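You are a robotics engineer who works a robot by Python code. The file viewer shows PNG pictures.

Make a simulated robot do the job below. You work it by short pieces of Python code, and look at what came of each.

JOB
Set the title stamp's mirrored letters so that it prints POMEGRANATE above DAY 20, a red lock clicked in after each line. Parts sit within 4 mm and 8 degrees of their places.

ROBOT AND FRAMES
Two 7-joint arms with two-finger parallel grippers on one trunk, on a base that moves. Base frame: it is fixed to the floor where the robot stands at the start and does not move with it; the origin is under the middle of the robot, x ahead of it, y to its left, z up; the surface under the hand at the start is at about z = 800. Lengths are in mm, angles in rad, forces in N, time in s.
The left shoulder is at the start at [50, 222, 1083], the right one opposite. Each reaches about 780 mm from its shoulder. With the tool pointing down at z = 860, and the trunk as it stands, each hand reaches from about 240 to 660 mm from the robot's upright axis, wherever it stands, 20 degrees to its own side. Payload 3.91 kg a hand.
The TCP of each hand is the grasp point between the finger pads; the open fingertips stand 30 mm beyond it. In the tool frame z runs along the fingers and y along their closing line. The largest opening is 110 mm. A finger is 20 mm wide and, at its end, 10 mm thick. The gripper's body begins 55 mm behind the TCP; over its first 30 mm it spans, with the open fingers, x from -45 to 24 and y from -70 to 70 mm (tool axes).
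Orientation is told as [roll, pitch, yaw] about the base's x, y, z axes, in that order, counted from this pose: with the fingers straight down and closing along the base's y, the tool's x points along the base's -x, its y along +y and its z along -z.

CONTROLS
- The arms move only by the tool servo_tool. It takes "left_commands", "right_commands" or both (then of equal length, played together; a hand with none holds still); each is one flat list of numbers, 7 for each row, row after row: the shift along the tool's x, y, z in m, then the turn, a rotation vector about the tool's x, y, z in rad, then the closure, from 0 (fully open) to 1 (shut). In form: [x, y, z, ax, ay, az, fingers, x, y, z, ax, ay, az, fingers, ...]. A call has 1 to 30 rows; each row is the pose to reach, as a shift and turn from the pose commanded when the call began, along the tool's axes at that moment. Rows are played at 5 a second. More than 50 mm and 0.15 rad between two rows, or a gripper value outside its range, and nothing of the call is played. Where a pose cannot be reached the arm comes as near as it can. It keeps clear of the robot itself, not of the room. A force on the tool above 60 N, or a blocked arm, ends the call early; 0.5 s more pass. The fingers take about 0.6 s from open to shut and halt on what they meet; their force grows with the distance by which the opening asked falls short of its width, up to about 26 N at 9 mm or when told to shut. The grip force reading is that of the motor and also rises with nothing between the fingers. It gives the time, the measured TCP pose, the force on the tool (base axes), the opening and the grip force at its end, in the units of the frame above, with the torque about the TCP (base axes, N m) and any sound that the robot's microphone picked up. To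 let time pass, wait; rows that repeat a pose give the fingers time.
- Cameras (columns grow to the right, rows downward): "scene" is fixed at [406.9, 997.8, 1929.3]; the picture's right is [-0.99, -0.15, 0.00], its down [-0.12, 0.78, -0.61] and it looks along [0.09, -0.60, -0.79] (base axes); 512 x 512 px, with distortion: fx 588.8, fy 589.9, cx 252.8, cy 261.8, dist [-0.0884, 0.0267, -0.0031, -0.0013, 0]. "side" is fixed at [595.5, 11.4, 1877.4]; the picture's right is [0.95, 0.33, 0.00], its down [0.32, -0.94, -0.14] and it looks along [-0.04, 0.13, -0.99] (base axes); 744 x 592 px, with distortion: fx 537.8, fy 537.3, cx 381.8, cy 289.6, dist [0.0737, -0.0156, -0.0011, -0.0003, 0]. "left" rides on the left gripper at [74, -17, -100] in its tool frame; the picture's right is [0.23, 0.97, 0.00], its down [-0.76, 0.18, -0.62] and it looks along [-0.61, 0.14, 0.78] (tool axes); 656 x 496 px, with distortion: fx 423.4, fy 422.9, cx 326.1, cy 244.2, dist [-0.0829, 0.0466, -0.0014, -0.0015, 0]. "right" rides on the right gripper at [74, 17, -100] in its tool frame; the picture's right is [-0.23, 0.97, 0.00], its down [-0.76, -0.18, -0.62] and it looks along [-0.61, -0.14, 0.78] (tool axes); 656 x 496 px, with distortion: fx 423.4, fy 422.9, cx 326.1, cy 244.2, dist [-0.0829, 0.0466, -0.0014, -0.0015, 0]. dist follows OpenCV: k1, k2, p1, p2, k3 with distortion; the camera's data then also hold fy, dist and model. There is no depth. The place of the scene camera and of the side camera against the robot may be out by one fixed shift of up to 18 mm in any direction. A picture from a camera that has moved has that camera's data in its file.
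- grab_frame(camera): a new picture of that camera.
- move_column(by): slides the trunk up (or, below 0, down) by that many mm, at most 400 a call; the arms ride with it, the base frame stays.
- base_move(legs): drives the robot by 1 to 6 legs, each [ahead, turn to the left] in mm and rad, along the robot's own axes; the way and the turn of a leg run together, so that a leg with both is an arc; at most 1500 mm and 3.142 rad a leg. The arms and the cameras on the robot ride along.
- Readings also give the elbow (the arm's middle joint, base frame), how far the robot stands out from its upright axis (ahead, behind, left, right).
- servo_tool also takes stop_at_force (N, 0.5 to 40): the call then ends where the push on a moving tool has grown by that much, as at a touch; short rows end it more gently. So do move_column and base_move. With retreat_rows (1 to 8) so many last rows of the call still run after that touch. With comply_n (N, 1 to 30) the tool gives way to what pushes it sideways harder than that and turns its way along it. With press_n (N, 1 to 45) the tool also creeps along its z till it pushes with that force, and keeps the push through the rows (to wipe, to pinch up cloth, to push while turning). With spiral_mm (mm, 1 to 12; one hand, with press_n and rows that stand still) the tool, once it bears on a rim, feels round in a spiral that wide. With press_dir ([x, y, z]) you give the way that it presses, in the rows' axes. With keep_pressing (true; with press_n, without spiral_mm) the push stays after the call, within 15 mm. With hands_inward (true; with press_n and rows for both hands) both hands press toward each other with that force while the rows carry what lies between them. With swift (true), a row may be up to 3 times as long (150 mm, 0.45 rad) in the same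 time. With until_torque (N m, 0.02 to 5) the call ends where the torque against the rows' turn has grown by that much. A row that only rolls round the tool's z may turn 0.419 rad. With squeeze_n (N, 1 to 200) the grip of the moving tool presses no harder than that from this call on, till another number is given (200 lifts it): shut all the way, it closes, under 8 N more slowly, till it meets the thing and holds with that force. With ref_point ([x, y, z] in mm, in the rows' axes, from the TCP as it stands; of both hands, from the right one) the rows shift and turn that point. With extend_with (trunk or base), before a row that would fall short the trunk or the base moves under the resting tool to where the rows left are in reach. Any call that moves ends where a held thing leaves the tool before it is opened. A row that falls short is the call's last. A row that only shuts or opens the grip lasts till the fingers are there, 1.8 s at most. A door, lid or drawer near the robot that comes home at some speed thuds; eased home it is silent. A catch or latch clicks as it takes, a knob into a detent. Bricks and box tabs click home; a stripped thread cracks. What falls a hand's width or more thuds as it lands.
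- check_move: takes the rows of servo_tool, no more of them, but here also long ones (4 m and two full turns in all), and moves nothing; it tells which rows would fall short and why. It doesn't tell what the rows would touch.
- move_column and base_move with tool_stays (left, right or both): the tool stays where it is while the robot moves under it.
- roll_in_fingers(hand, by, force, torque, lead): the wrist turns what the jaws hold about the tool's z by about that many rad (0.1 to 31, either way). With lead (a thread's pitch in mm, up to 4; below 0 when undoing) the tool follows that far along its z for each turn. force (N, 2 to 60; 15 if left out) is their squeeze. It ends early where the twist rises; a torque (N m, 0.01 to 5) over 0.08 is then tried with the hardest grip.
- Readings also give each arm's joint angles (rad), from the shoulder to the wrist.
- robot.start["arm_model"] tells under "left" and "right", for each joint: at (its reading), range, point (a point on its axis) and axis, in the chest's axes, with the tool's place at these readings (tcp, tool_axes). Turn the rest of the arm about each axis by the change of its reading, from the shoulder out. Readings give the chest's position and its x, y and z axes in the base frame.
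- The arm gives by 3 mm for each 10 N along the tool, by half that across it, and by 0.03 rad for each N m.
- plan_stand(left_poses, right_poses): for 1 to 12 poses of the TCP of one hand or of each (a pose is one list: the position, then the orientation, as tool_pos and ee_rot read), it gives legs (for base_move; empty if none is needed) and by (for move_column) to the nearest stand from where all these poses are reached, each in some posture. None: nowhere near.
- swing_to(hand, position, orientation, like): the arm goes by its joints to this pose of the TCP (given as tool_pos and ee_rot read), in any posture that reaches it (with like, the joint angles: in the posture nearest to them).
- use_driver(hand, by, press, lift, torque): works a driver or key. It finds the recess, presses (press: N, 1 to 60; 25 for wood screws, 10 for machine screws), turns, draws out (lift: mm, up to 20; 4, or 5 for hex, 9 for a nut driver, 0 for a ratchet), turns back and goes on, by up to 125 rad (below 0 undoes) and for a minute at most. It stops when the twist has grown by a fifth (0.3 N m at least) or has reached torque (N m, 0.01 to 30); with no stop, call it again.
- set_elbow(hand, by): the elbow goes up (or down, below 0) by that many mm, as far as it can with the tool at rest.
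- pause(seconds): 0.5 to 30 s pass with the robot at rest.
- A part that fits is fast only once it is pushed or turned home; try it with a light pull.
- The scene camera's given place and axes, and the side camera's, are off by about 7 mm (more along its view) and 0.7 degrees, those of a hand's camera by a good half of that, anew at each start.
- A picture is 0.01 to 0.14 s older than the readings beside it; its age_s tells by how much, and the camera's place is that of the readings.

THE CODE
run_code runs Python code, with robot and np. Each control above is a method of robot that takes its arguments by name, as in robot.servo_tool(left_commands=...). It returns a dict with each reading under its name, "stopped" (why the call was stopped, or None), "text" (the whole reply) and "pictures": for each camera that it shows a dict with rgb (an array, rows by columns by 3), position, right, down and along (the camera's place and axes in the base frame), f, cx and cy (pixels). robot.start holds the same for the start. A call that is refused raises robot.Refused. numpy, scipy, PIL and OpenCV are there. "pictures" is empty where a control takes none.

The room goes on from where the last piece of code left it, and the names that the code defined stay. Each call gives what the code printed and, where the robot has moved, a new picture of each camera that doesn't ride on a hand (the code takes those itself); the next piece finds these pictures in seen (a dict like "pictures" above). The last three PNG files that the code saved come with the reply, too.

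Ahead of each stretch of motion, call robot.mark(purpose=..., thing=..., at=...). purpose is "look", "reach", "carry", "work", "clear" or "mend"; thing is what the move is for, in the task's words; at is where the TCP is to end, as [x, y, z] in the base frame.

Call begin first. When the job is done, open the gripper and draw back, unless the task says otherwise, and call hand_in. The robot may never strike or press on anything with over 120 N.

Request:
begin()

```text
The code runs in /workdir/runs/start0.
clock: 0.0
left_tool_pos: [373.8, 398.0, 1079.2]
left_ee_rot: [0.0, 0.002, 0.0]
left_wrist_force: [-0.6, 0.0, -0.2]
left_torque: [0.04, 0.0, -0.04]
left_finger_gap: 110.0
left_finger_force: 0.1
left_joint angles: [-0.201, 2.098, 0.421, 1.714, 2.108, -1.663, 0.333]
left_elbow: [98.5, 472.6, 1233.8]
right_tool_pos: [462.5, -45.0, 1059.0]
right_ee_rot: [-0.001, 0.0, 0.0]
right_wrist_force: [0.2, -0.1, 0.1]
right_torque: [0.01, -0.01, 0.01]
right_finger_gap: 110.2
right_finger_force: 0.0
right_joint angles: [1.791, 0.274, -1.328, 1.368, -1.415, 1.906, -1.995]
right_elbow: [335.9, -283.9, 1153.0]
trunk travel left (down, up): [-325.0, 157.0]
robot x, y, heading: [0.9, -2.3, 0.002]
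stands out: [508.0, 293.0, 545.0, 352.0]
chest position: [0.5, 0.0, 1082.8]
chest axes: [[1.0, 0.0, 0.0], [0.0, 1.0, 0.0], [0.0, 0.0, 1.0]]
at 0 s; pictures: scene, side
```

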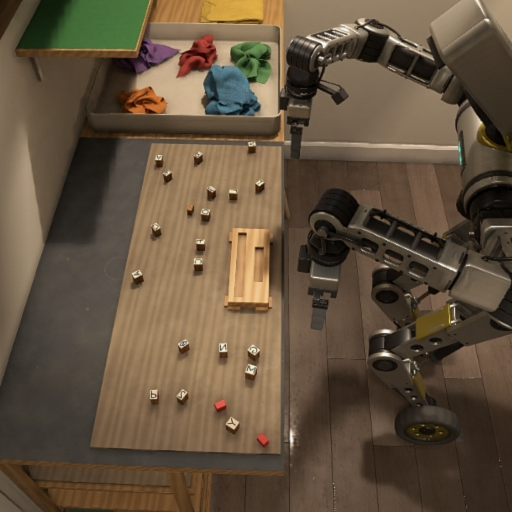

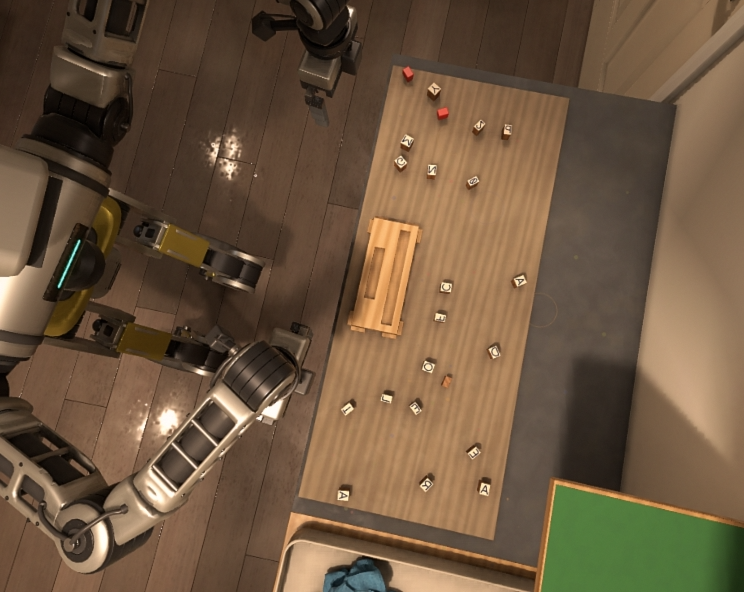

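```python
import cv2, os, json
from PIL import Image
print(robot.start.keys())
for k,v in robot.start['pictures'].items():
    print(k, {a:(b if a!='rgb' else b.shape) for a,b in v.items()})
print(robot.start['arm_model'])
def save(name, rgb, s=1, box=None):
    im=Image.fromarray(rgb)
    if box: im=im.crop(box)
    if s!=1: im=im.resize((int(im.width*s),int(im.height*s)),Image.LANCZOS)
    im.save(name)
side=robot.start['pictures']['side']
save('side_big.png', side['rgb'],3,(280,40,600,560))
L=robot.grab_frame(camera='left'); R=robot.grab_frame(camera='right')
print(L.keys()); print(L['text'])
save('l.png',L['pictures']['left']['rgb']); save('r.png',R['pictures']['right']['rgb'])
print({a:(b if a!='rgb' else b.shape) for a,b in R['pictures']['right'].items()})
```

```text
dict_keys(['stopped', 'text', 'clock', 'left_tool_pos', 'left_ee_rot', 'left_wrist_force', 'left_torque', 'left_finger_gap', 'left_finger_force', 'left_joint angles', 'left_elbow', 'right_tool_pos', 'right_ee_rot', 'right_wrist_force', 'right_torque', 'right_finger_gap', 'right_finger_force', 'right_joint angles', 'right_elbow', 'trunk travel left (down, up)', 'robot x, y, heading', 'stands out', 'chest position', 'chest axes', 'pictures', 'arm_model'])
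scene {'position': array([ 406.9,  997.8, 1929.3]), 'right': array([-0.9886, -0.1509,  0.    ]), 'down': array([-0.1194,  0.7821, -0.6116]), 'along': array([ 0.0923, -0.6046, -0.7911]), 'f': 588.8, 'cx': 252.8, 'cy': 261.8, 'fy': 589.9, 'dist': array([-0.0884,  0.0267, -0.0031, -0.0013,  0.    ]), 'model': 'radial', 'age_s': 0.085, 'rgb': (512, 512, 3)}
right {'position': array([ 388.6,  -27.5, 1159.4]), 'right': array([ 0.2283,  0.9735, -0.001 ]), 'down': array([ 0.7601, -0.1776,  0.625 ]), 'along': array([ 0.6083, -0.1434, -0.7806]), 'f': 423.4, 'cx': 326.1, 'cy': 244.2, 'fy': 422.9, 'dist': array([-0.0829,  0.0466, -0.0014, -0.0015,  0.    ]), 'model': 'radial', 'age_s': 0.09, 'rgb': (496, 656, 3)}
left {'position': array([ 301.5,  380.2, 1180.9]), 'right': array([-2.271e-01,  9.738e-01, -5.000e-04]), 'down': array([0.7616, 0.1779, 0.6232]), 'along': array([ 0.607 ,  0.1412, -0.7821]), 'f': 423.4, 'cx': 326.1, 'cy': 244.2, 'fy': 422.9, 'dist': array([-0.0829,  0.0466, -0.0014, -0.0015,  0.    ]), 'model': 'radial', 'age_s': 0.093, 'rgb': (496, 656, 3)}
side {'position': array([ 595.5,   11.4, 1877.4]), 'right': array([0.9452, 0.3266, 0.    ]), 'down': array([ 0.3236, -0.9364, -0.1358]), 'along': array([-0.0444,  0.1284, -0.9907]), 'f': 537.8, 'cx': 381.8, 'cy': 289.6, 'fy': 537.3, 'dist': array([ 0.0737, -0.0156, -0.0011, -0.0003,  0.    ]), 'model': 'radial', 'age_s': 0.074, 'rgb': (592, 744, 3)}
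{'left': {'at': [-0.20089, 2.09754, 0.42062, 1.71322, 2.10923, -1.66295, 0.33388], 'range': [[-1.15192, 2.96706], [-0.40143, 2.56563], [-2.56563, 2.56563], [0.03491, 2.51327], [-2.86234, 2.86234], [-2.00713, 2.00713], [-3.00197, 3.00197]], 'point': [[50.0, 157.8, 0.0], [50.0, 222.2, 0.0], [59.0, 299.4, 44.0], [99.2, 475.4, 149.9], [190.6, 461.9, 168.6], [374.9, 398.1, 186.6], [374.9, 398.1, 131.6]], 'axis': [[0.0, -1.0, 0.0], [0.9799, 0.0, -0.1996], [-0.1003, -0.8644, -0.4926], [0.2426, 0.4589, -0.8547], [-0.9409, 0.3258, -0.0921], [-0.3272, -0.945, -0.0003], [-0.0002, -0.0003, 1.0]], 'slides': [False, False, False, False, False, False, False], 'tcp': [374.9, 398.1, -3.4], 'tool_axes': [[-1.0, -0.0005, -0.0002], [-0.0005, 1.0, 0.0003], [0.0002, 0.0003, -1.0]]}, 'right': {'at': [1.79088, 0.27349, -1.32785, 1.36764, -1.41459, 1.90538, -1.99491], 'range': [[-1.15192, 2.96706], [-0.40143, 2.56563], [-2.56563, 2.56563], [0.03491, 2.51327], [-2.86234, 2.86234], [-2.00713, 2.00713], [-3.00197, 3.00197]], 'point': [[50.0, -157.8, 0.0], [50.0, -222.2, 0.0], [133.9, -246.4, 18.8], [333.7, -283.9, 68.4], [387.1, -213.7, 101.6], [463.2, -45.1, 165.9], [463.2, -45.1, 110.9]], 'axis': [[0.0, -1.0, 0.0], [0.2182, 0.0, -0.9759], [0.9396, -0.2702, 0.2101], [-0.2753, -0.2317, 0.933], [0.3887, 0.8608, 0.3284], [-0.9114, 0.4116, 0.0], [0.0, 0.0001, -1.0]], 'slides': [False, False, False, False, False, False, False], 'tcp': [463.2, -45.1, -24.1], 'tool_axes': [[-1.0, 0.0, 0.0], [0.0, 1.0, 0.0001], [0.0, 0.0001, -1.0]]}}
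dict_keys(['stopped', 'text', 'taken', 'pictures'])
taken
{'position': array([ 388.6,  -27.5, 1159.4]), 'right': array([ 0.2283,  0.9735, -0.001 ]), 'down': array([ 0.7601, -0.1776,  0.625 ]), 'along': array([ 0.6083, -0.1434, -0.7806]), 'f': 423.4, 'cx': 326.1, 'cy': 244.2, 'fy': 422.9, 'dist': array([-0.0829,  0.0466, -0.0014, -0.0015,  0.    ]), 'model': 'radial', 'age_s': 0.09, 'rgb': (496, 656, 3)}
at 0 s; pictures: side_big.png, l.png, r.png
```

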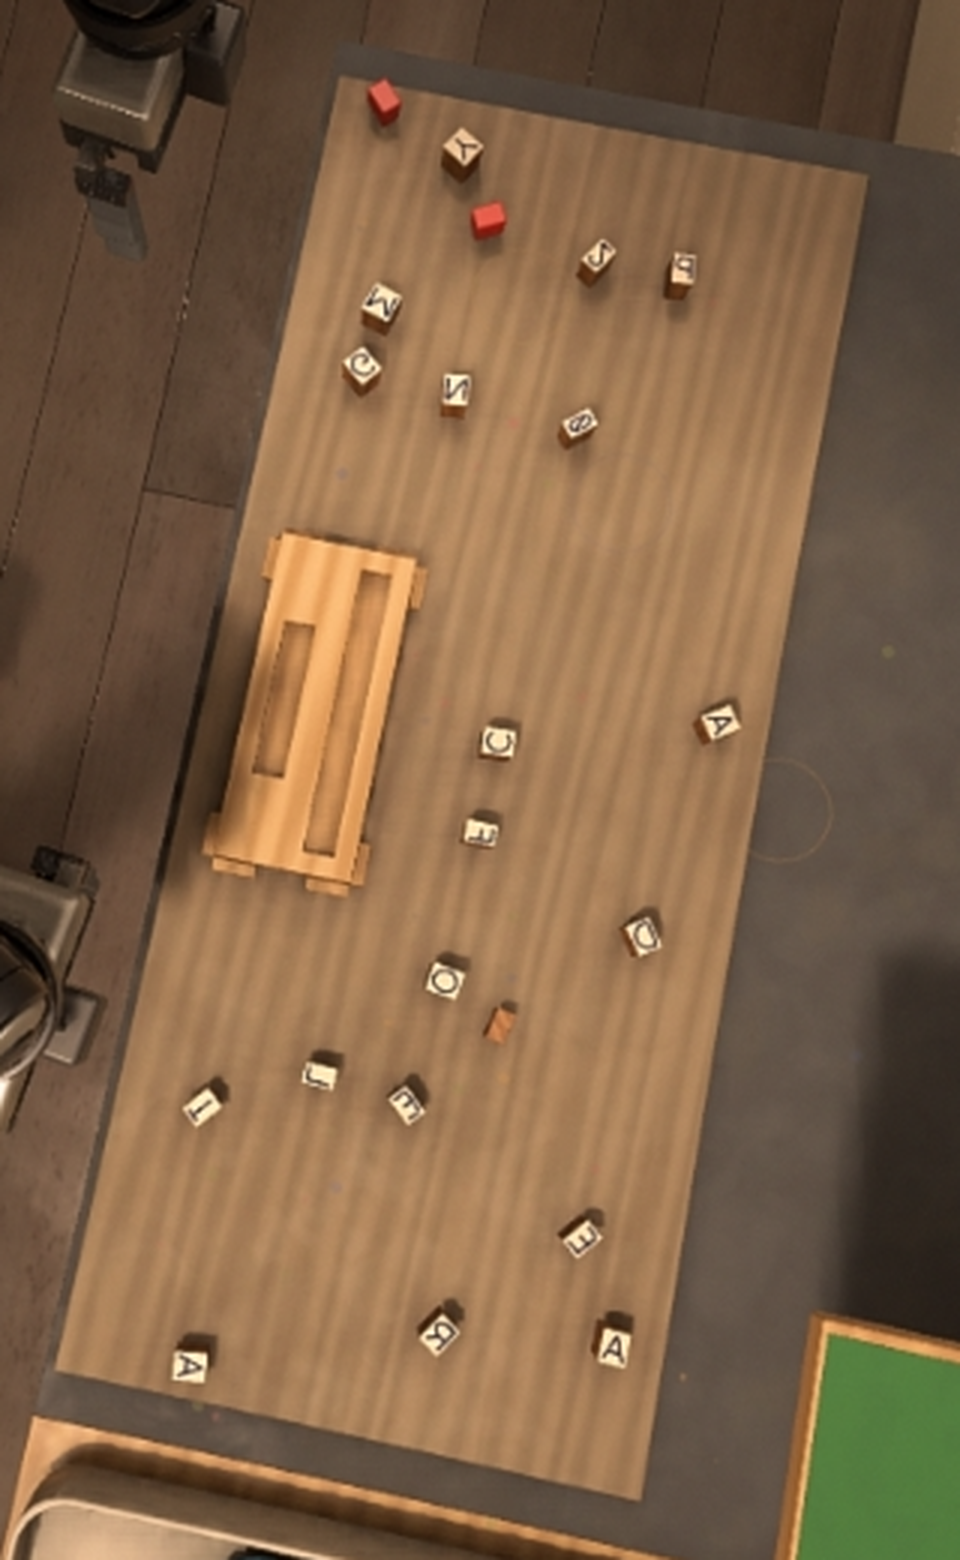

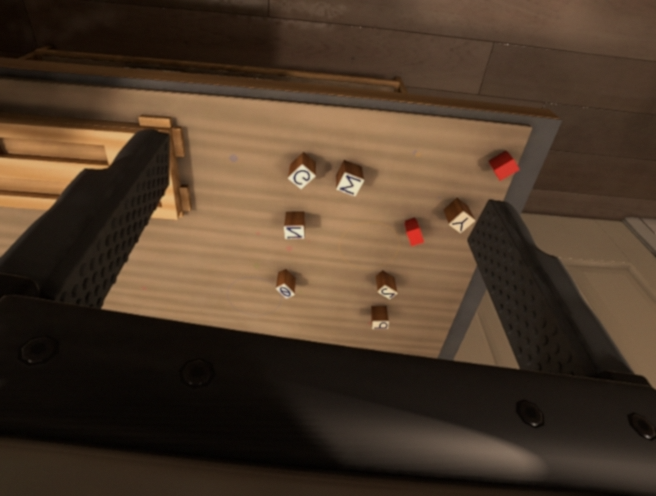

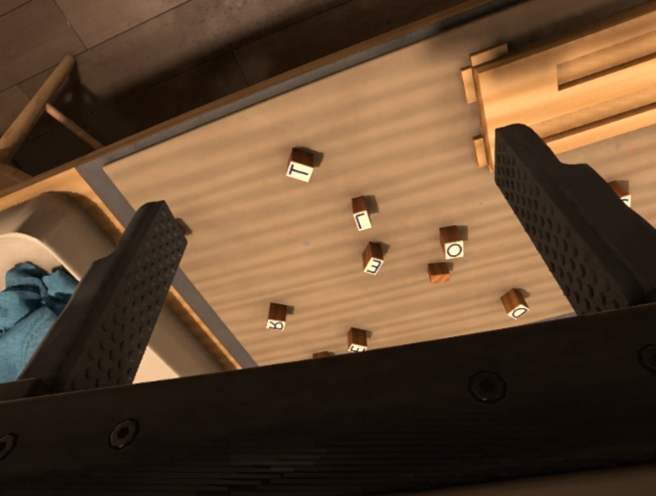

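```python
from scipy.spatial.transform import Rotation as Rot
def K(p): return np.array([[p['f'],0,p['cx']],[0,p['fy'],p['cy']],[0,0,1.]])
def Rc(p): return np.array([p['right'],p['down'],p['along']],float)
def proj(p,P):
    P=np.asarray(P,float); sh=P.shape[:-1]
    X=(P.reshape(-1,3)-p['position'])@Rc(p).T
    x=X[:,0]/X[:,2]; y=X[:,1]/X[:,2]
    k1,k2,p1,p2,k3=p['dist']; r2=x*x+y*y
    d=1+k1*r2+k2*r2*r2+k3*r2**3
    xd=x*d+2*p1*x*y+p2*(r2+2*x*x); yd=y*d+p1*(r2+2*y*y)+2*p2*x*y
    uv=np.stack([p['f']*xd+p['cx'],p['fy']*yd+p['cy']],-1)
    uv[(X[:,2]<=0)|(r2>2.0)]=-1e4
    return uv.reshape(*sh,2)
def ray(p,uv):
    uv=np.asarray(uv,float).reshape(-1,1,2)
    n=cv2.undistortPointsIter(uv,K(p),np.array(p['dist'],float),None,None,(cv2.TERM_CRITERIA_COUNT|cv2.TERM_CRITERIA_EPS,50,1e-9)).reshape(-1,2)
    d=np.c_[n,np.ones(len(n))]@Rc(p)
    return d/np.linalg.norm(d,axis=1,keepdims=True)
def onz(p,uv,z):
    d=ray(p,uv); t=(z-p['position'][2])/d[:,2]
    return p['position']+d*t[:,None]
def tri(obs):
    A=np.zeros((3,3)); b=np.zeros(3)
    for p,uv in obs:
        d=ray(p,uv)[0]; M=np.eye(3)-np.outer(d,d); A+=M; b+=M@p['position']
    X=np.linalg.solve(A,b)
    return X,[np.round(proj(p,X)-np.array(uv),1) for p,uv in obs]
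def ortho(p,z,x0,x1,y0,y1,s,grid=None):
    # top view as the robot sees it: up = +x, left = +y
    xs=x1-(np.arange(int((x1-x0)*s))+.5)/s; ys=y1-(np.arange(int((y1-y0)*s))+.5)/s
    X,Y=np.meshgrid(xs,ys,indexing='ij')
    uv=proj(p,np.stack([X,Y,np.full_like(X,z)],-1)).astype(np.float32)
    im=cv2.remap(p['rgb'],uv[...,0],uv[...,1],cv2.INTER_CUBIC)
    if grid:
        im=im.copy()
        for x in np.arange(np.ceil(x0/grid)*grid,x1,grid):
            r=int((x1-x)*s); cv2.line(im,(0,r),(12,r),(0,255,255),1); cv2.putText(im,str(int(x)),(14,r+4),0,0.4,(0,255,255),1)
            for y in np.arange(np.ceil(y0/grid)*grid,y1,grid):
                cv2.drawMarker(im,(int((y1-y)*s),r),(0,255,255),cv2.MARKER_CROSS,5,1)
        for y in np.arange(np.ceil(y0/grid)*grid,y1,grid):
            c=int((y1-y)*s); cv2.putText(im,str(int(y)),(c-12,12),0,0.4,(0,255,255),1)
    return im
P0=dict(robot.start['pictures']); P0['left']=L['pictures']['left']; P0['right']=R['pictures']['right']
save('o_side.png',ortho(P0['side'],825,440,950,-480,520,1.5,50))
save('o_l.png',ortho(P0['left'],825,440,950,-480,520,1.5,50))
save('o_r.png',ortho(P0['right'],825,440,950,-480,520,1.5,50))
```

```text
at 0 s; pictures: o_side.png, o_l.png, o_r.png
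```

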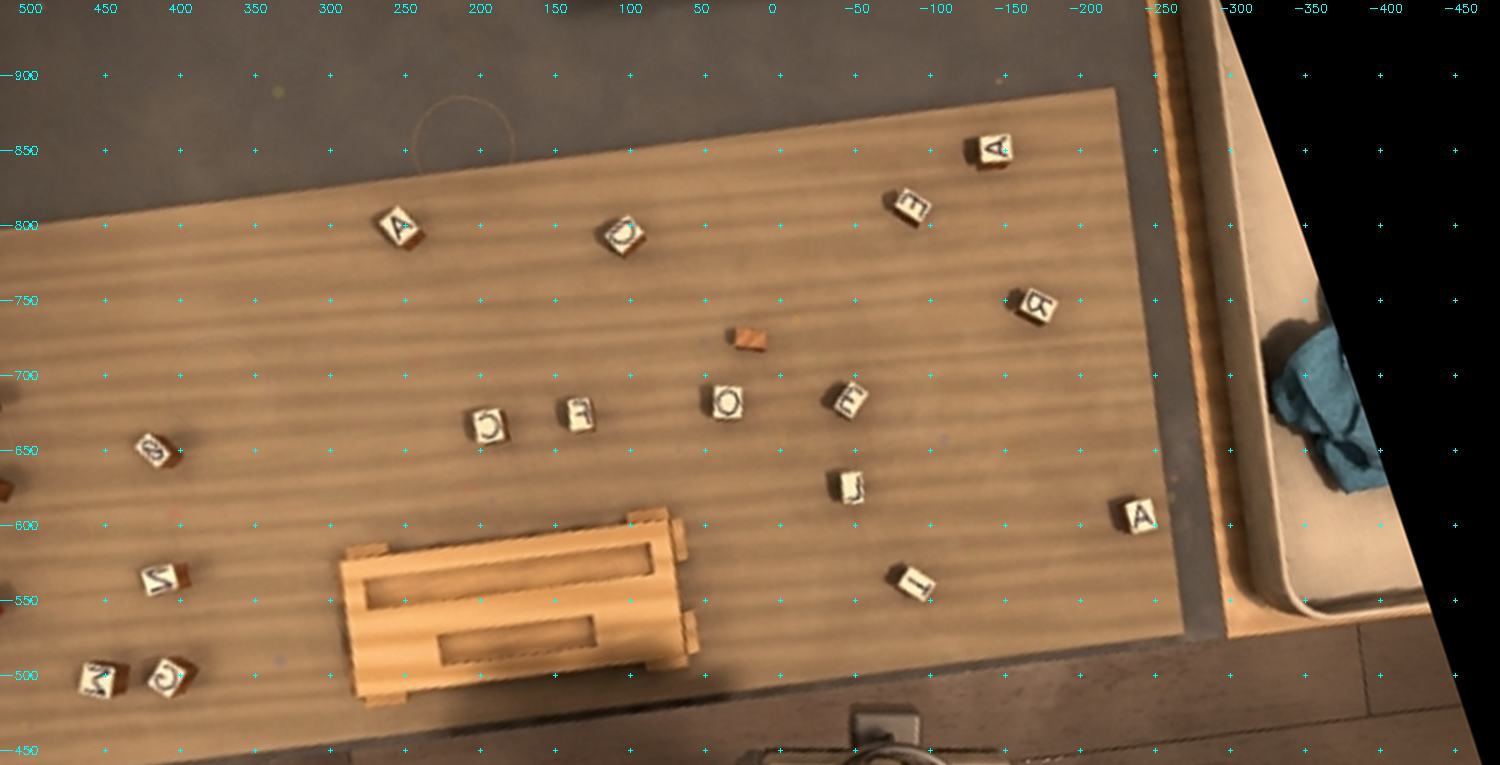

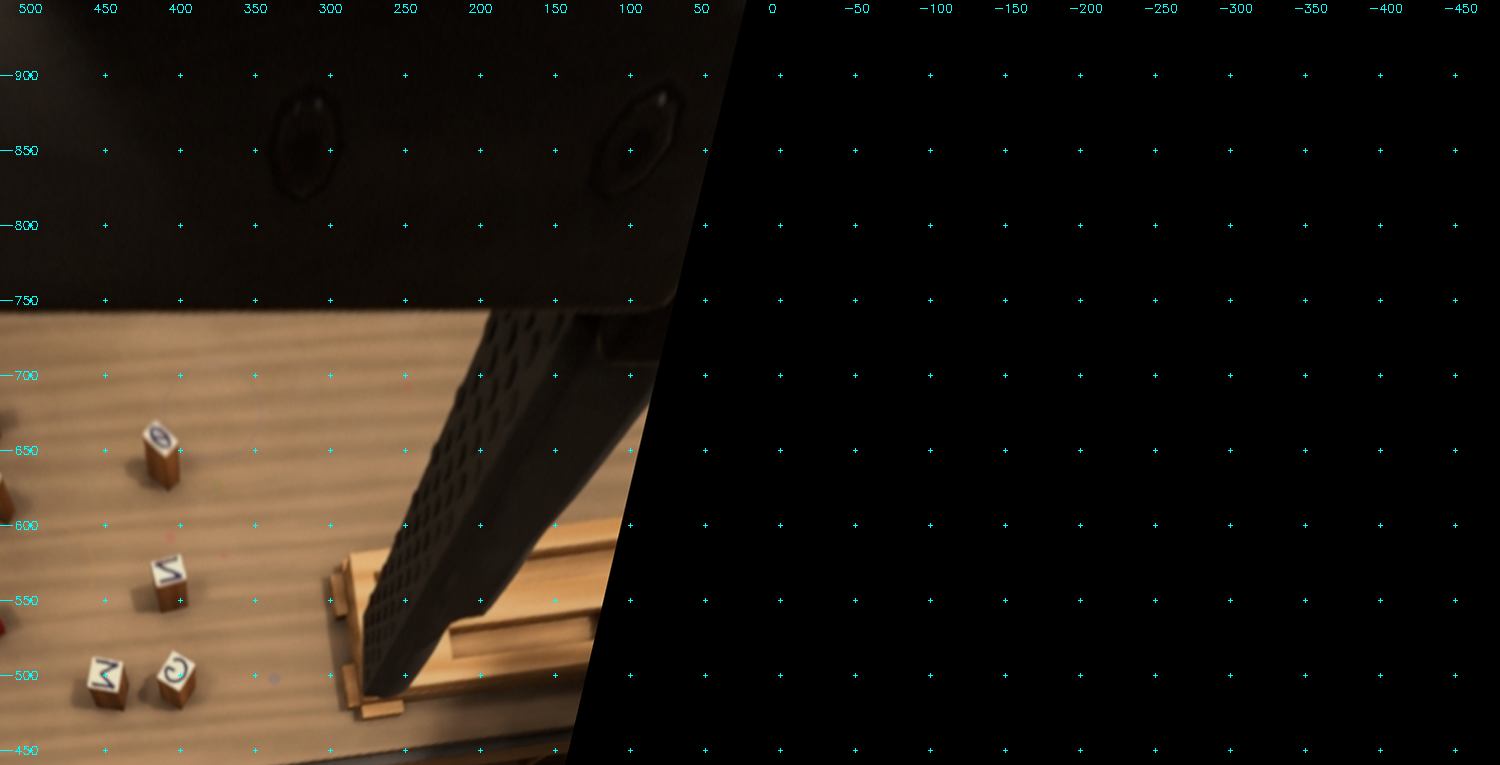

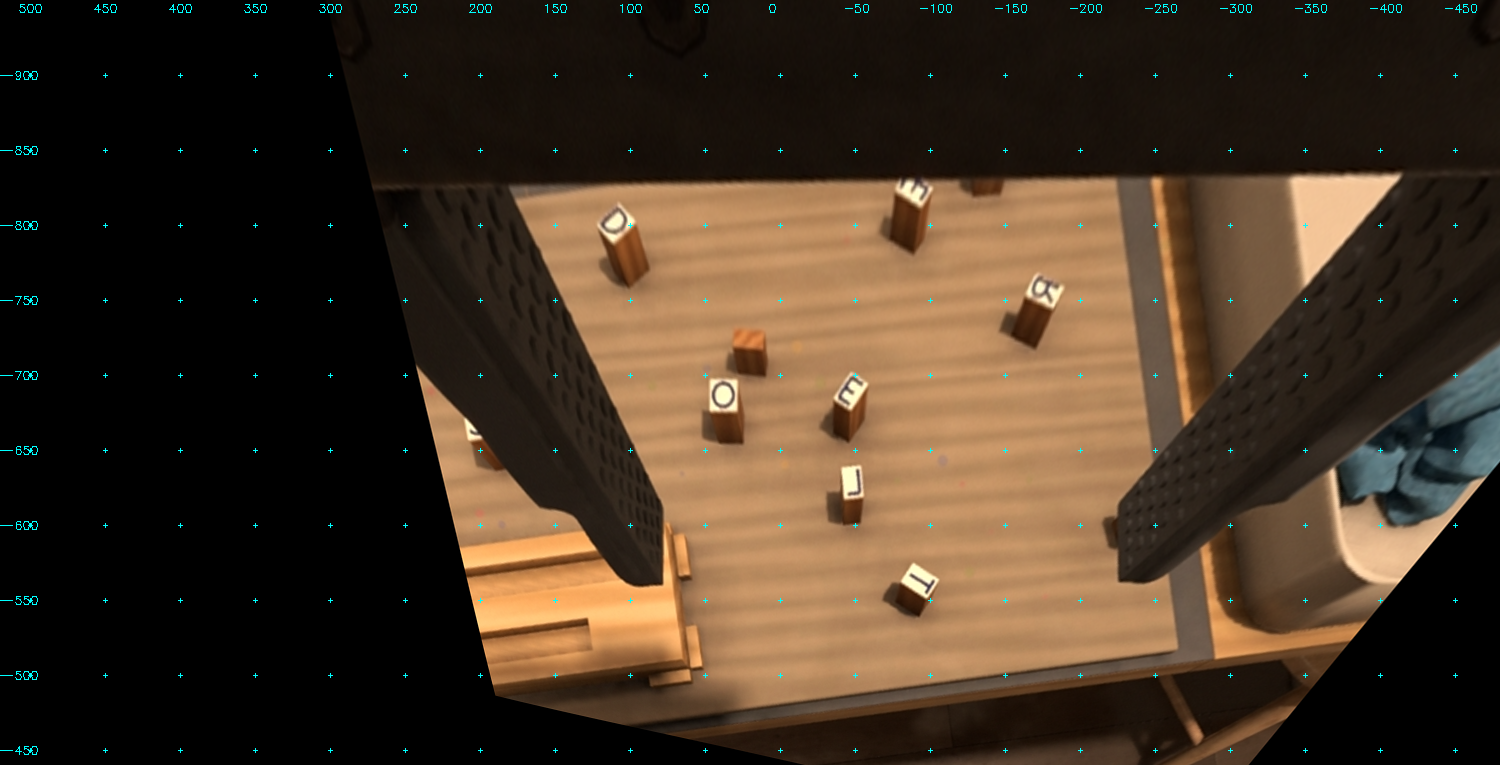

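```python
def grab(cam,n=1):
    ps=[robot.grab_frame(camera=cam)['pictures'][cam] for i in range(n)]
    p=dict(ps[-1]); p['rgb']=np.clip(np.mean([q['rgb'].astype(float) for q in ps],0)+.5,0,255).astype(np.uint8)
    return p
import time
t=time.time()
for c in ['side','scene','left','right']: P0[c]=grab(c,6)
print(time.time()-t)
save('a.png',P0['scene']['rgb'],4,(90,130,300,460))
save('b.png',P0['left']['rgb'],2.5,(0,80,560,360))
save('c.png',P0['right']['rgb'],3,(240,0,656,360))
```

```text
19.65871524810791
at 0 s; pictures: a.png, b.png, c.png
```

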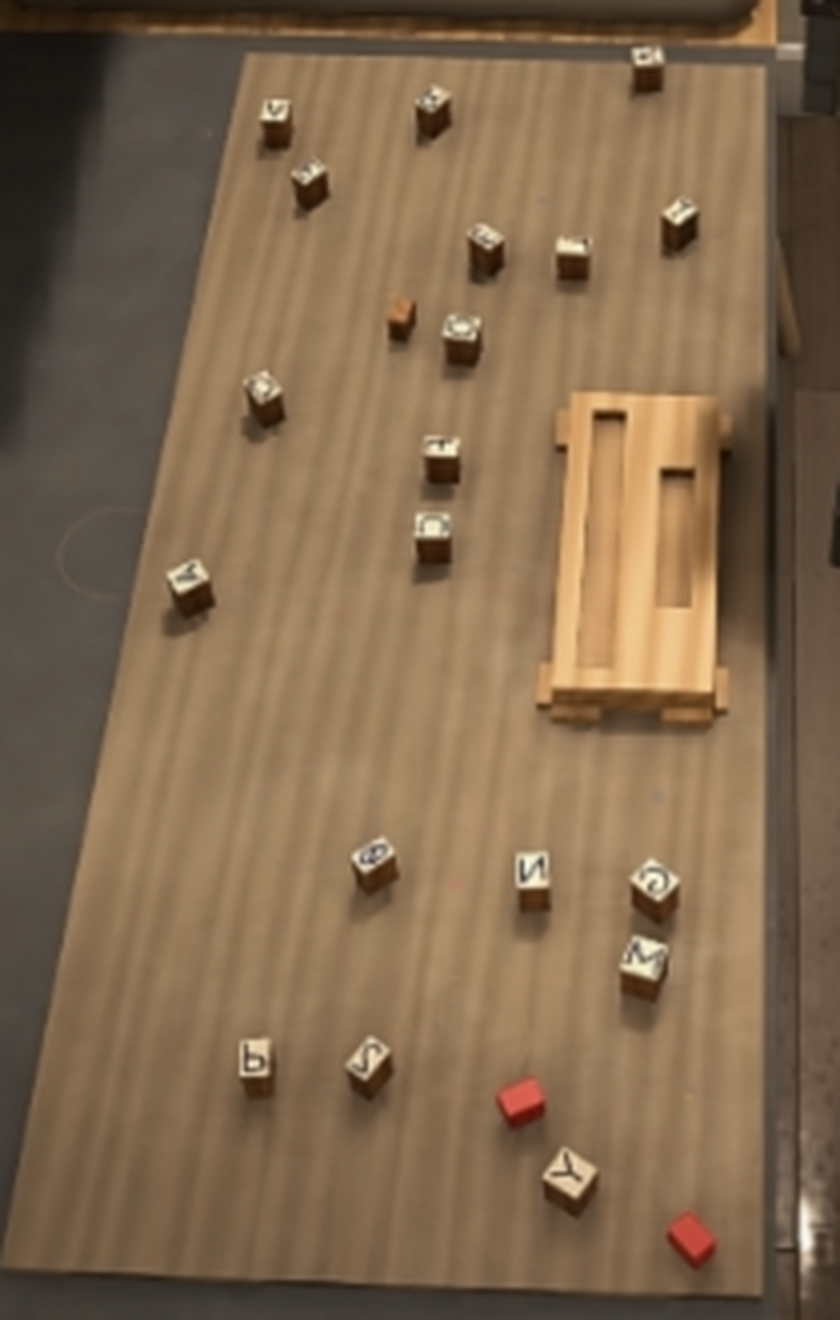

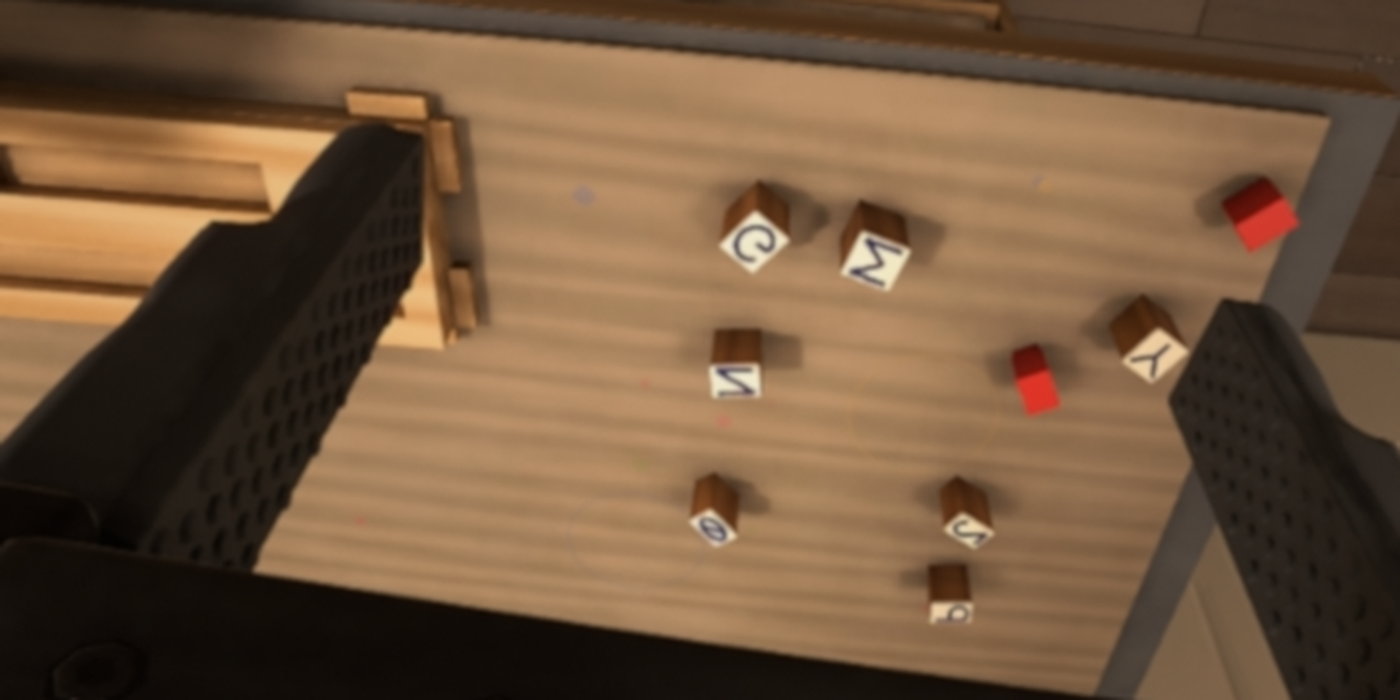

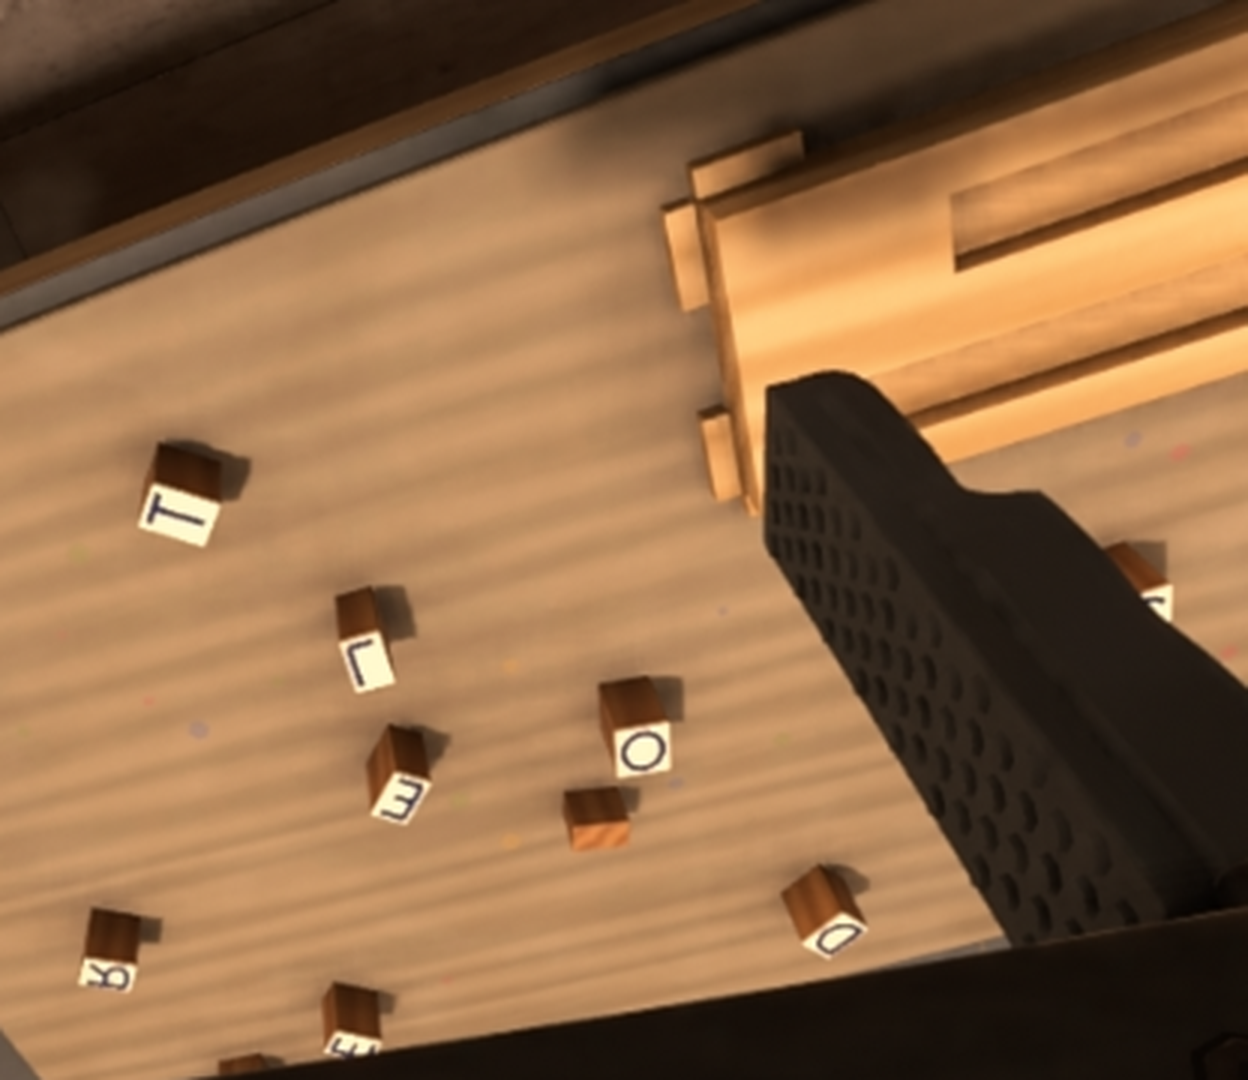

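```python
from scipy import ndimage as ndi
def faces(p,up=4,thr=None):
    im=cv2.resize(p['rgb'],None,fx=up,fy=up,interpolation=cv2.INTER_CUBIC).astype(float)
    b=im[...,2]; r=im[...,0]
    m=(b/(r+1)>0.66)&(im.sum(2)>250)
    m=ndi.binary_fill_holes(ndi.binary_closing(m,iterations=up))
    m=ndi.binary_opening(m,iterations=up)
    lab,n=ndi.label(m); out=[]
    for i,sl in enumerate(ndi.find_objects(lab)):
        mm=lab[sl]==i+1
        if mm.sum()<20*up*up or mm.sum()>2500*up*up: continue
        yy,xx=np.nonzero(mm); pts=np.c_[xx+sl[1].start,yy+sl[0].start].astype(np.float32)
        h=cv2.convexHull(pts); M=cv2.moments(h)
        out.append((np.array([M['m10'],M['m01']])/M['m00']+.5)/up-.5)
    return np.array(out)
F={}
for c in P0:
    f=faces(P0[c]); W=onz(P0[c],f,828); ok=(W[:,0]>440)&(W[:,0]<900)&(W[:,1]>-270)&(W[:,1]<650)
    F[c]=(f[ok],W[ok]); print(c); print(np.round(np.c_[f[ok],W[ok][:,:2]],1))
save('o_side.png',ortho(P0['side'],828,420,900,-300,680,1.6,50))
```

```text
scene
[[ 251.5  143.4  602.  -257.2]
 [ 197.6  154.   742.5 -191.7]
 [ 158.2  157.   847.3 -163.9]
 [ 166.7  172.3  809.6 -108.5]
 [ 134.5  182.4  885.1  -58.6]
 [ 259.7  182.2  557.4 -108.7]
 [ 211.   188.4  680.1  -66.8]
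 [ 233.   190.9  621.6  -66.6]
 [ 122.3  205.5  893.4   26.8]
 [ 204.8  211.2  679.9   14.8]
 [ 155.3  226.1  791.8   82.1]
 [ 124.7  229.   864.7  103. ]
 [ 110.6  244.5  884.8  156. ]
 [ 199.8  241.   672.4  112.6]
 [ 121.   247.6  856.9  161.6]
 [ 197.7  260.7  665.   172.5]
 [ 136.4  273.4  799.   231.3]
 [ 112.   281.6  848.7  262.9]
 [ 113.3  289.8  839.1  284.6]
 [ 103.4  332.3  827.6  397.1]
 [ 182.7  343.   650.8  395.9]
 [ 222.5  346.9  564.7  392.2]
 [ 253.3  349.2  498.9  388. ]
 [ 250.7  368.7  497.3  434.5]
 [ 181.4  393.9  627.3  512.2]
 [ 153.1  393.9  684.3  521.2]
 [ 231.9  422.5  515.7  556.8]]
right
[[ 353.    56.7  476.5  -27.7]
 [ 324.4   67.5  479.4  -50.4]
 [ 174.2  153.   518.7 -193.1]
 [ 299.2  171.3  561.2  -92.7]
 [ 626.3  200.2  660.1  203.2]
 [ 362.   220.4  626.2  -48.1]
 [ 453.9  249.7  683.6   37.1]
 [ 373.3  265.9  686.4  -46.9]
 [ 210.8  318.7  725.7 -246.3]
 [ 518.1  311.5  797.   108.1]
 [ 275.5  324.6  752.6 -175. ]
 [ 356.7  348.2  819.1  -89.2]]
left
[[233.  157.8 495.7 337.3]
 [301.2 176.7 501.  402.4]
 [349.8 184.2 498.6 449.3]
 [461.6 222.2 515.3 573.6]
 [293.5 232.1 567.4 407.2]
 [284.8 291.2 655.1 412.8]
 [387.  292.2 629.5 530.1]
 [380.1 324.6 686.6 539.9]]
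side
[[ 434.4   91.   516.1  571.4]
 [ 479.3  124.6  625.3  533. ]
 [ 507.   128.8  681.2  542.2]
 [ 406.7  140.3  496.1  453.9]
 [ 400.4  161.2  498.2  408.1]
 [ 431.7  169.2  563.7  412.8]
 [ 473.   180.5  649.6  417.2]
 [ 519.8  280.3  798.7  253.4]
 [ 445.8  286.7  665.8  194. ]
 [ 440.   317.1  673.8  133.3]
 [ 494.3  351.6  793.4  104.1]
 [ 427.9  366.5  681.5   34.8]
 [ 283.4  401.4  441.6 -117.3]
 [ 386.   398.2  624.7  -48.3]
 [ 415.2  407.8  683.1  -47. ]
 [ 347.   408.7  560.7  -91. ]
 [ 473.8  452.7  812.7  -88.7]
 [ 426.2  484.5  746.2 -172. ]
 [ 484.4  488.9  850.4 -143.6]
 [ 342.8  495.2  605.9 -240.3]
 [ 361.6  518.7  652.6 -267.4]]
at 0 s; pictures: o_side.png
```

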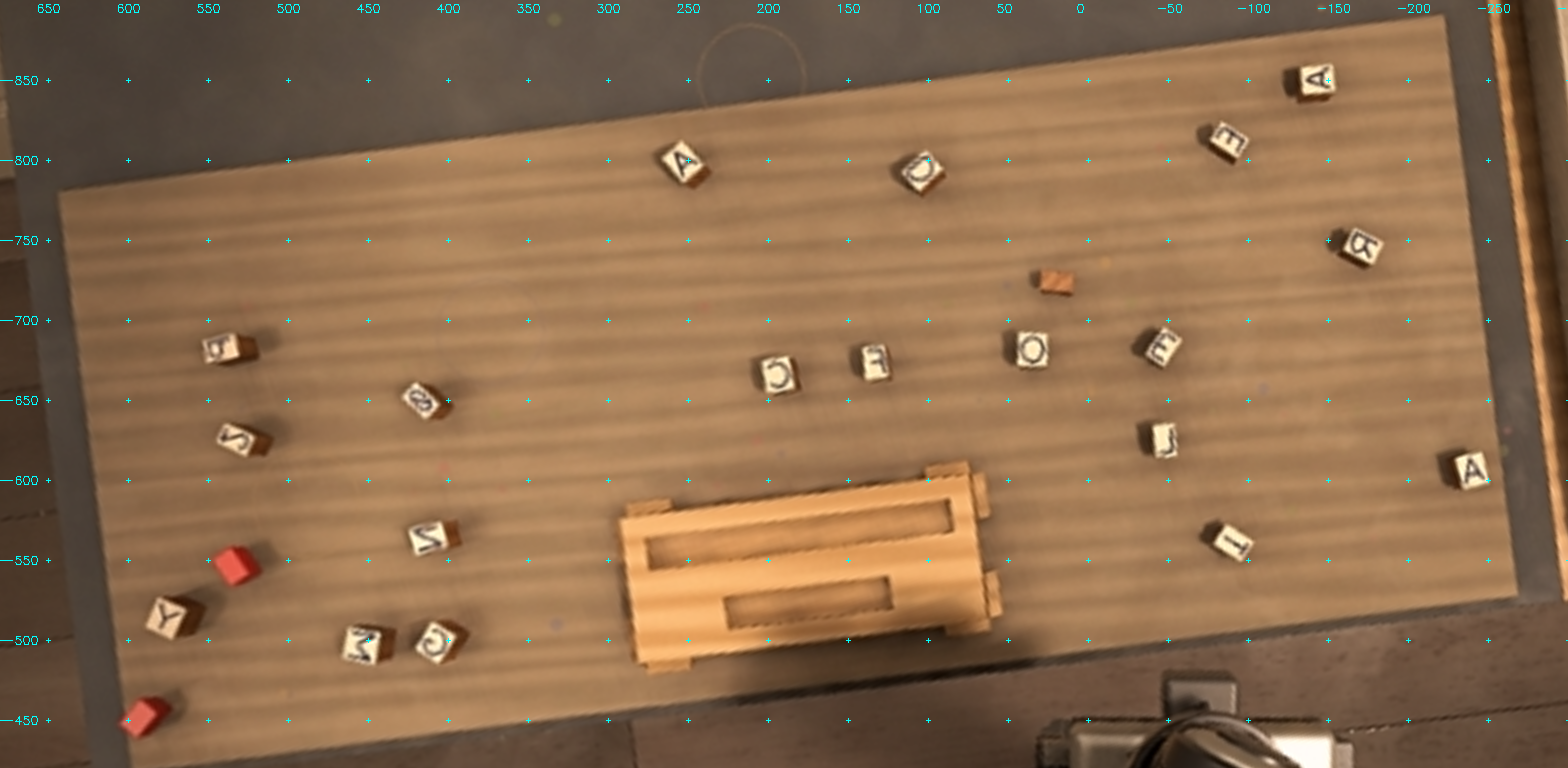

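```python
from scipy.optimize import least_squares
init={'Y':(516,571),'2':(625,533),'P':(681,542),'M':(496,454),'G':(498,408),'N':(564,413),'0':(650,417),'A1':(799,253),'C':(666,194),'F':(674,133),'D':(793,104),'O':(681,35),'L':(625,-48),'E1':(683,-47),'T':(561,-91),'E2':(813,-89),'R':(746,-172),'A2':(850,-144),'A3':(606,-240)}
obs=[]
for c in P0:
    f,W=F[c]
    off={'scene':np.array([0,-20])}.get(c,np.zeros(2))
    for n,xy in init.items():
        d=np.linalg.norm(W[:,:2]-off-np.array(xy),axis=1); i=d.argmin()
        if d[i]<12 and not (c=='right' and n in('C','E2')) and not (c=='left' and n=='Y'): obs.append((c,n,f[i]))
def adj(p,v):
    q=dict(p); Rm=Rot.from_rotvec(v[3:6]).as_matrix()
    q['position']=p['position']+v[:3]
    for k in ['right','down','along']: q[k]=Rm@p[k]
    return q
cams=['side','scene','left','right']; names=list(init)
def res(x):
    cp={c:adj(P0[c],x[6*i:6*i+6]) for i,c in enumerate(cams)}
    z=x[24]; xy=x[25:].reshape(-1,2); r=[]
    for c,n,uv in obs: r+=list((proj(cp[c],np.r_[xy[names.index(n)],z])-uv)/0.3)
    for i,c in enumerate(cams):
        s=(10,0.010) if i<2 else (2.5,0.005)
        r+=list(x[6*i:6*i+3]/s[0])+list(x[6*i+3:6*i+6]/s[1])
    return np.array(r)
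x0=np.r_[np.zeros(24),828,np.array([init[n] for n in names]).ravel()]
s=least_squares(res,x0,loss='soft_l1',x_scale='jac')
print(np.round(s.x[:24].reshape(4,6),4), s.x[24], np.sqrt(np.mean(s.fun**2)))
print({n:np.round(v,1).tolist() for n,v in zip(names,s.x[25:].reshape(-1,2))})
CP={c:adj(P0[c],s.x[6*i:6*i+6]) for i,c in enumerate(cams)}
def zoom(p,box,s,step=10):
    im=np.array(Image.fromarray(p['rgb']).crop(box).resize(((box[2]-box[0])*s,(box[3]-box[1])*s),Image.BICUBIC))
    for u in range(-(-box[0]//step)*step,box[2],step):
        c=int((u-box[0]+.5)*s); cv2.line(im,(c,0),(c,8),(0,255,255),1); cv2.putText(im,str(u),(c-12,20),0,0.4,(0,255,255),1)
    for v in range(-(-box[1]//step)*step,box[3],step):
        r=int((v-box[1]+.5)*s); cv2.line(im,(0,r),(8,r),(0,255,255),1); cv2.putText(im,str(v),(10,r+4),0,0.4,(0,255,255),1)
    return im
ims=[ortho(CP[c],818,470,630,40,320,4,20) for c in cams]
save('a.png',np.vstack(ims[:2])); save('b.png',np.vstack(ims[2:]))
```

```text
[[-2.67890e+00 -2.24480e+00 -4.15190e+00  2.60000e-03  3.10000e-03
   2.30000e-03]
 [-4.49390e+00  9.19310e+00 -1.17826e+01 -7.60000e-03  4.20000e-03
   8.70000e-03]
 [-1.02070e+00  6.41000e-02  1.19550e+00  1.60000e-03 -3.00000e-04
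  -2.20000e-03]
 [ 1.62590e+00 -3.53600e-01 -3.66200e-01  5.70000e-03 -8.00000e-04
  -3.20000e-03]] 841.4288058682856 0.6667181814097654
{'Y': [508.8, 566.6], '2': [617.9, 525.0], 'P': [673.1, 534.4], 'M': [491.1, 447.2], 'G': [493.3, 401.8], 'N': [557.5, 406.4], '0': [642.1, 411.4], 'A1': [788.9, 250.2], 'C': [658.3, 191.2], 'F': [666.3, 131.8], 'D': [783.8, 103.1], 'O': [674.1, 35.1], 'L': [618.3, -46.6], 'E1': [675.9, -45.6], 'T': [555.6, -89.0], 'E2': [803.2, -85.9], 'R': [738.2, -168.2], 'A2': [840.5, -139.9], 'A3': [600.6, -235.6]}
at 0 s; pictures: a.png, b.png
```

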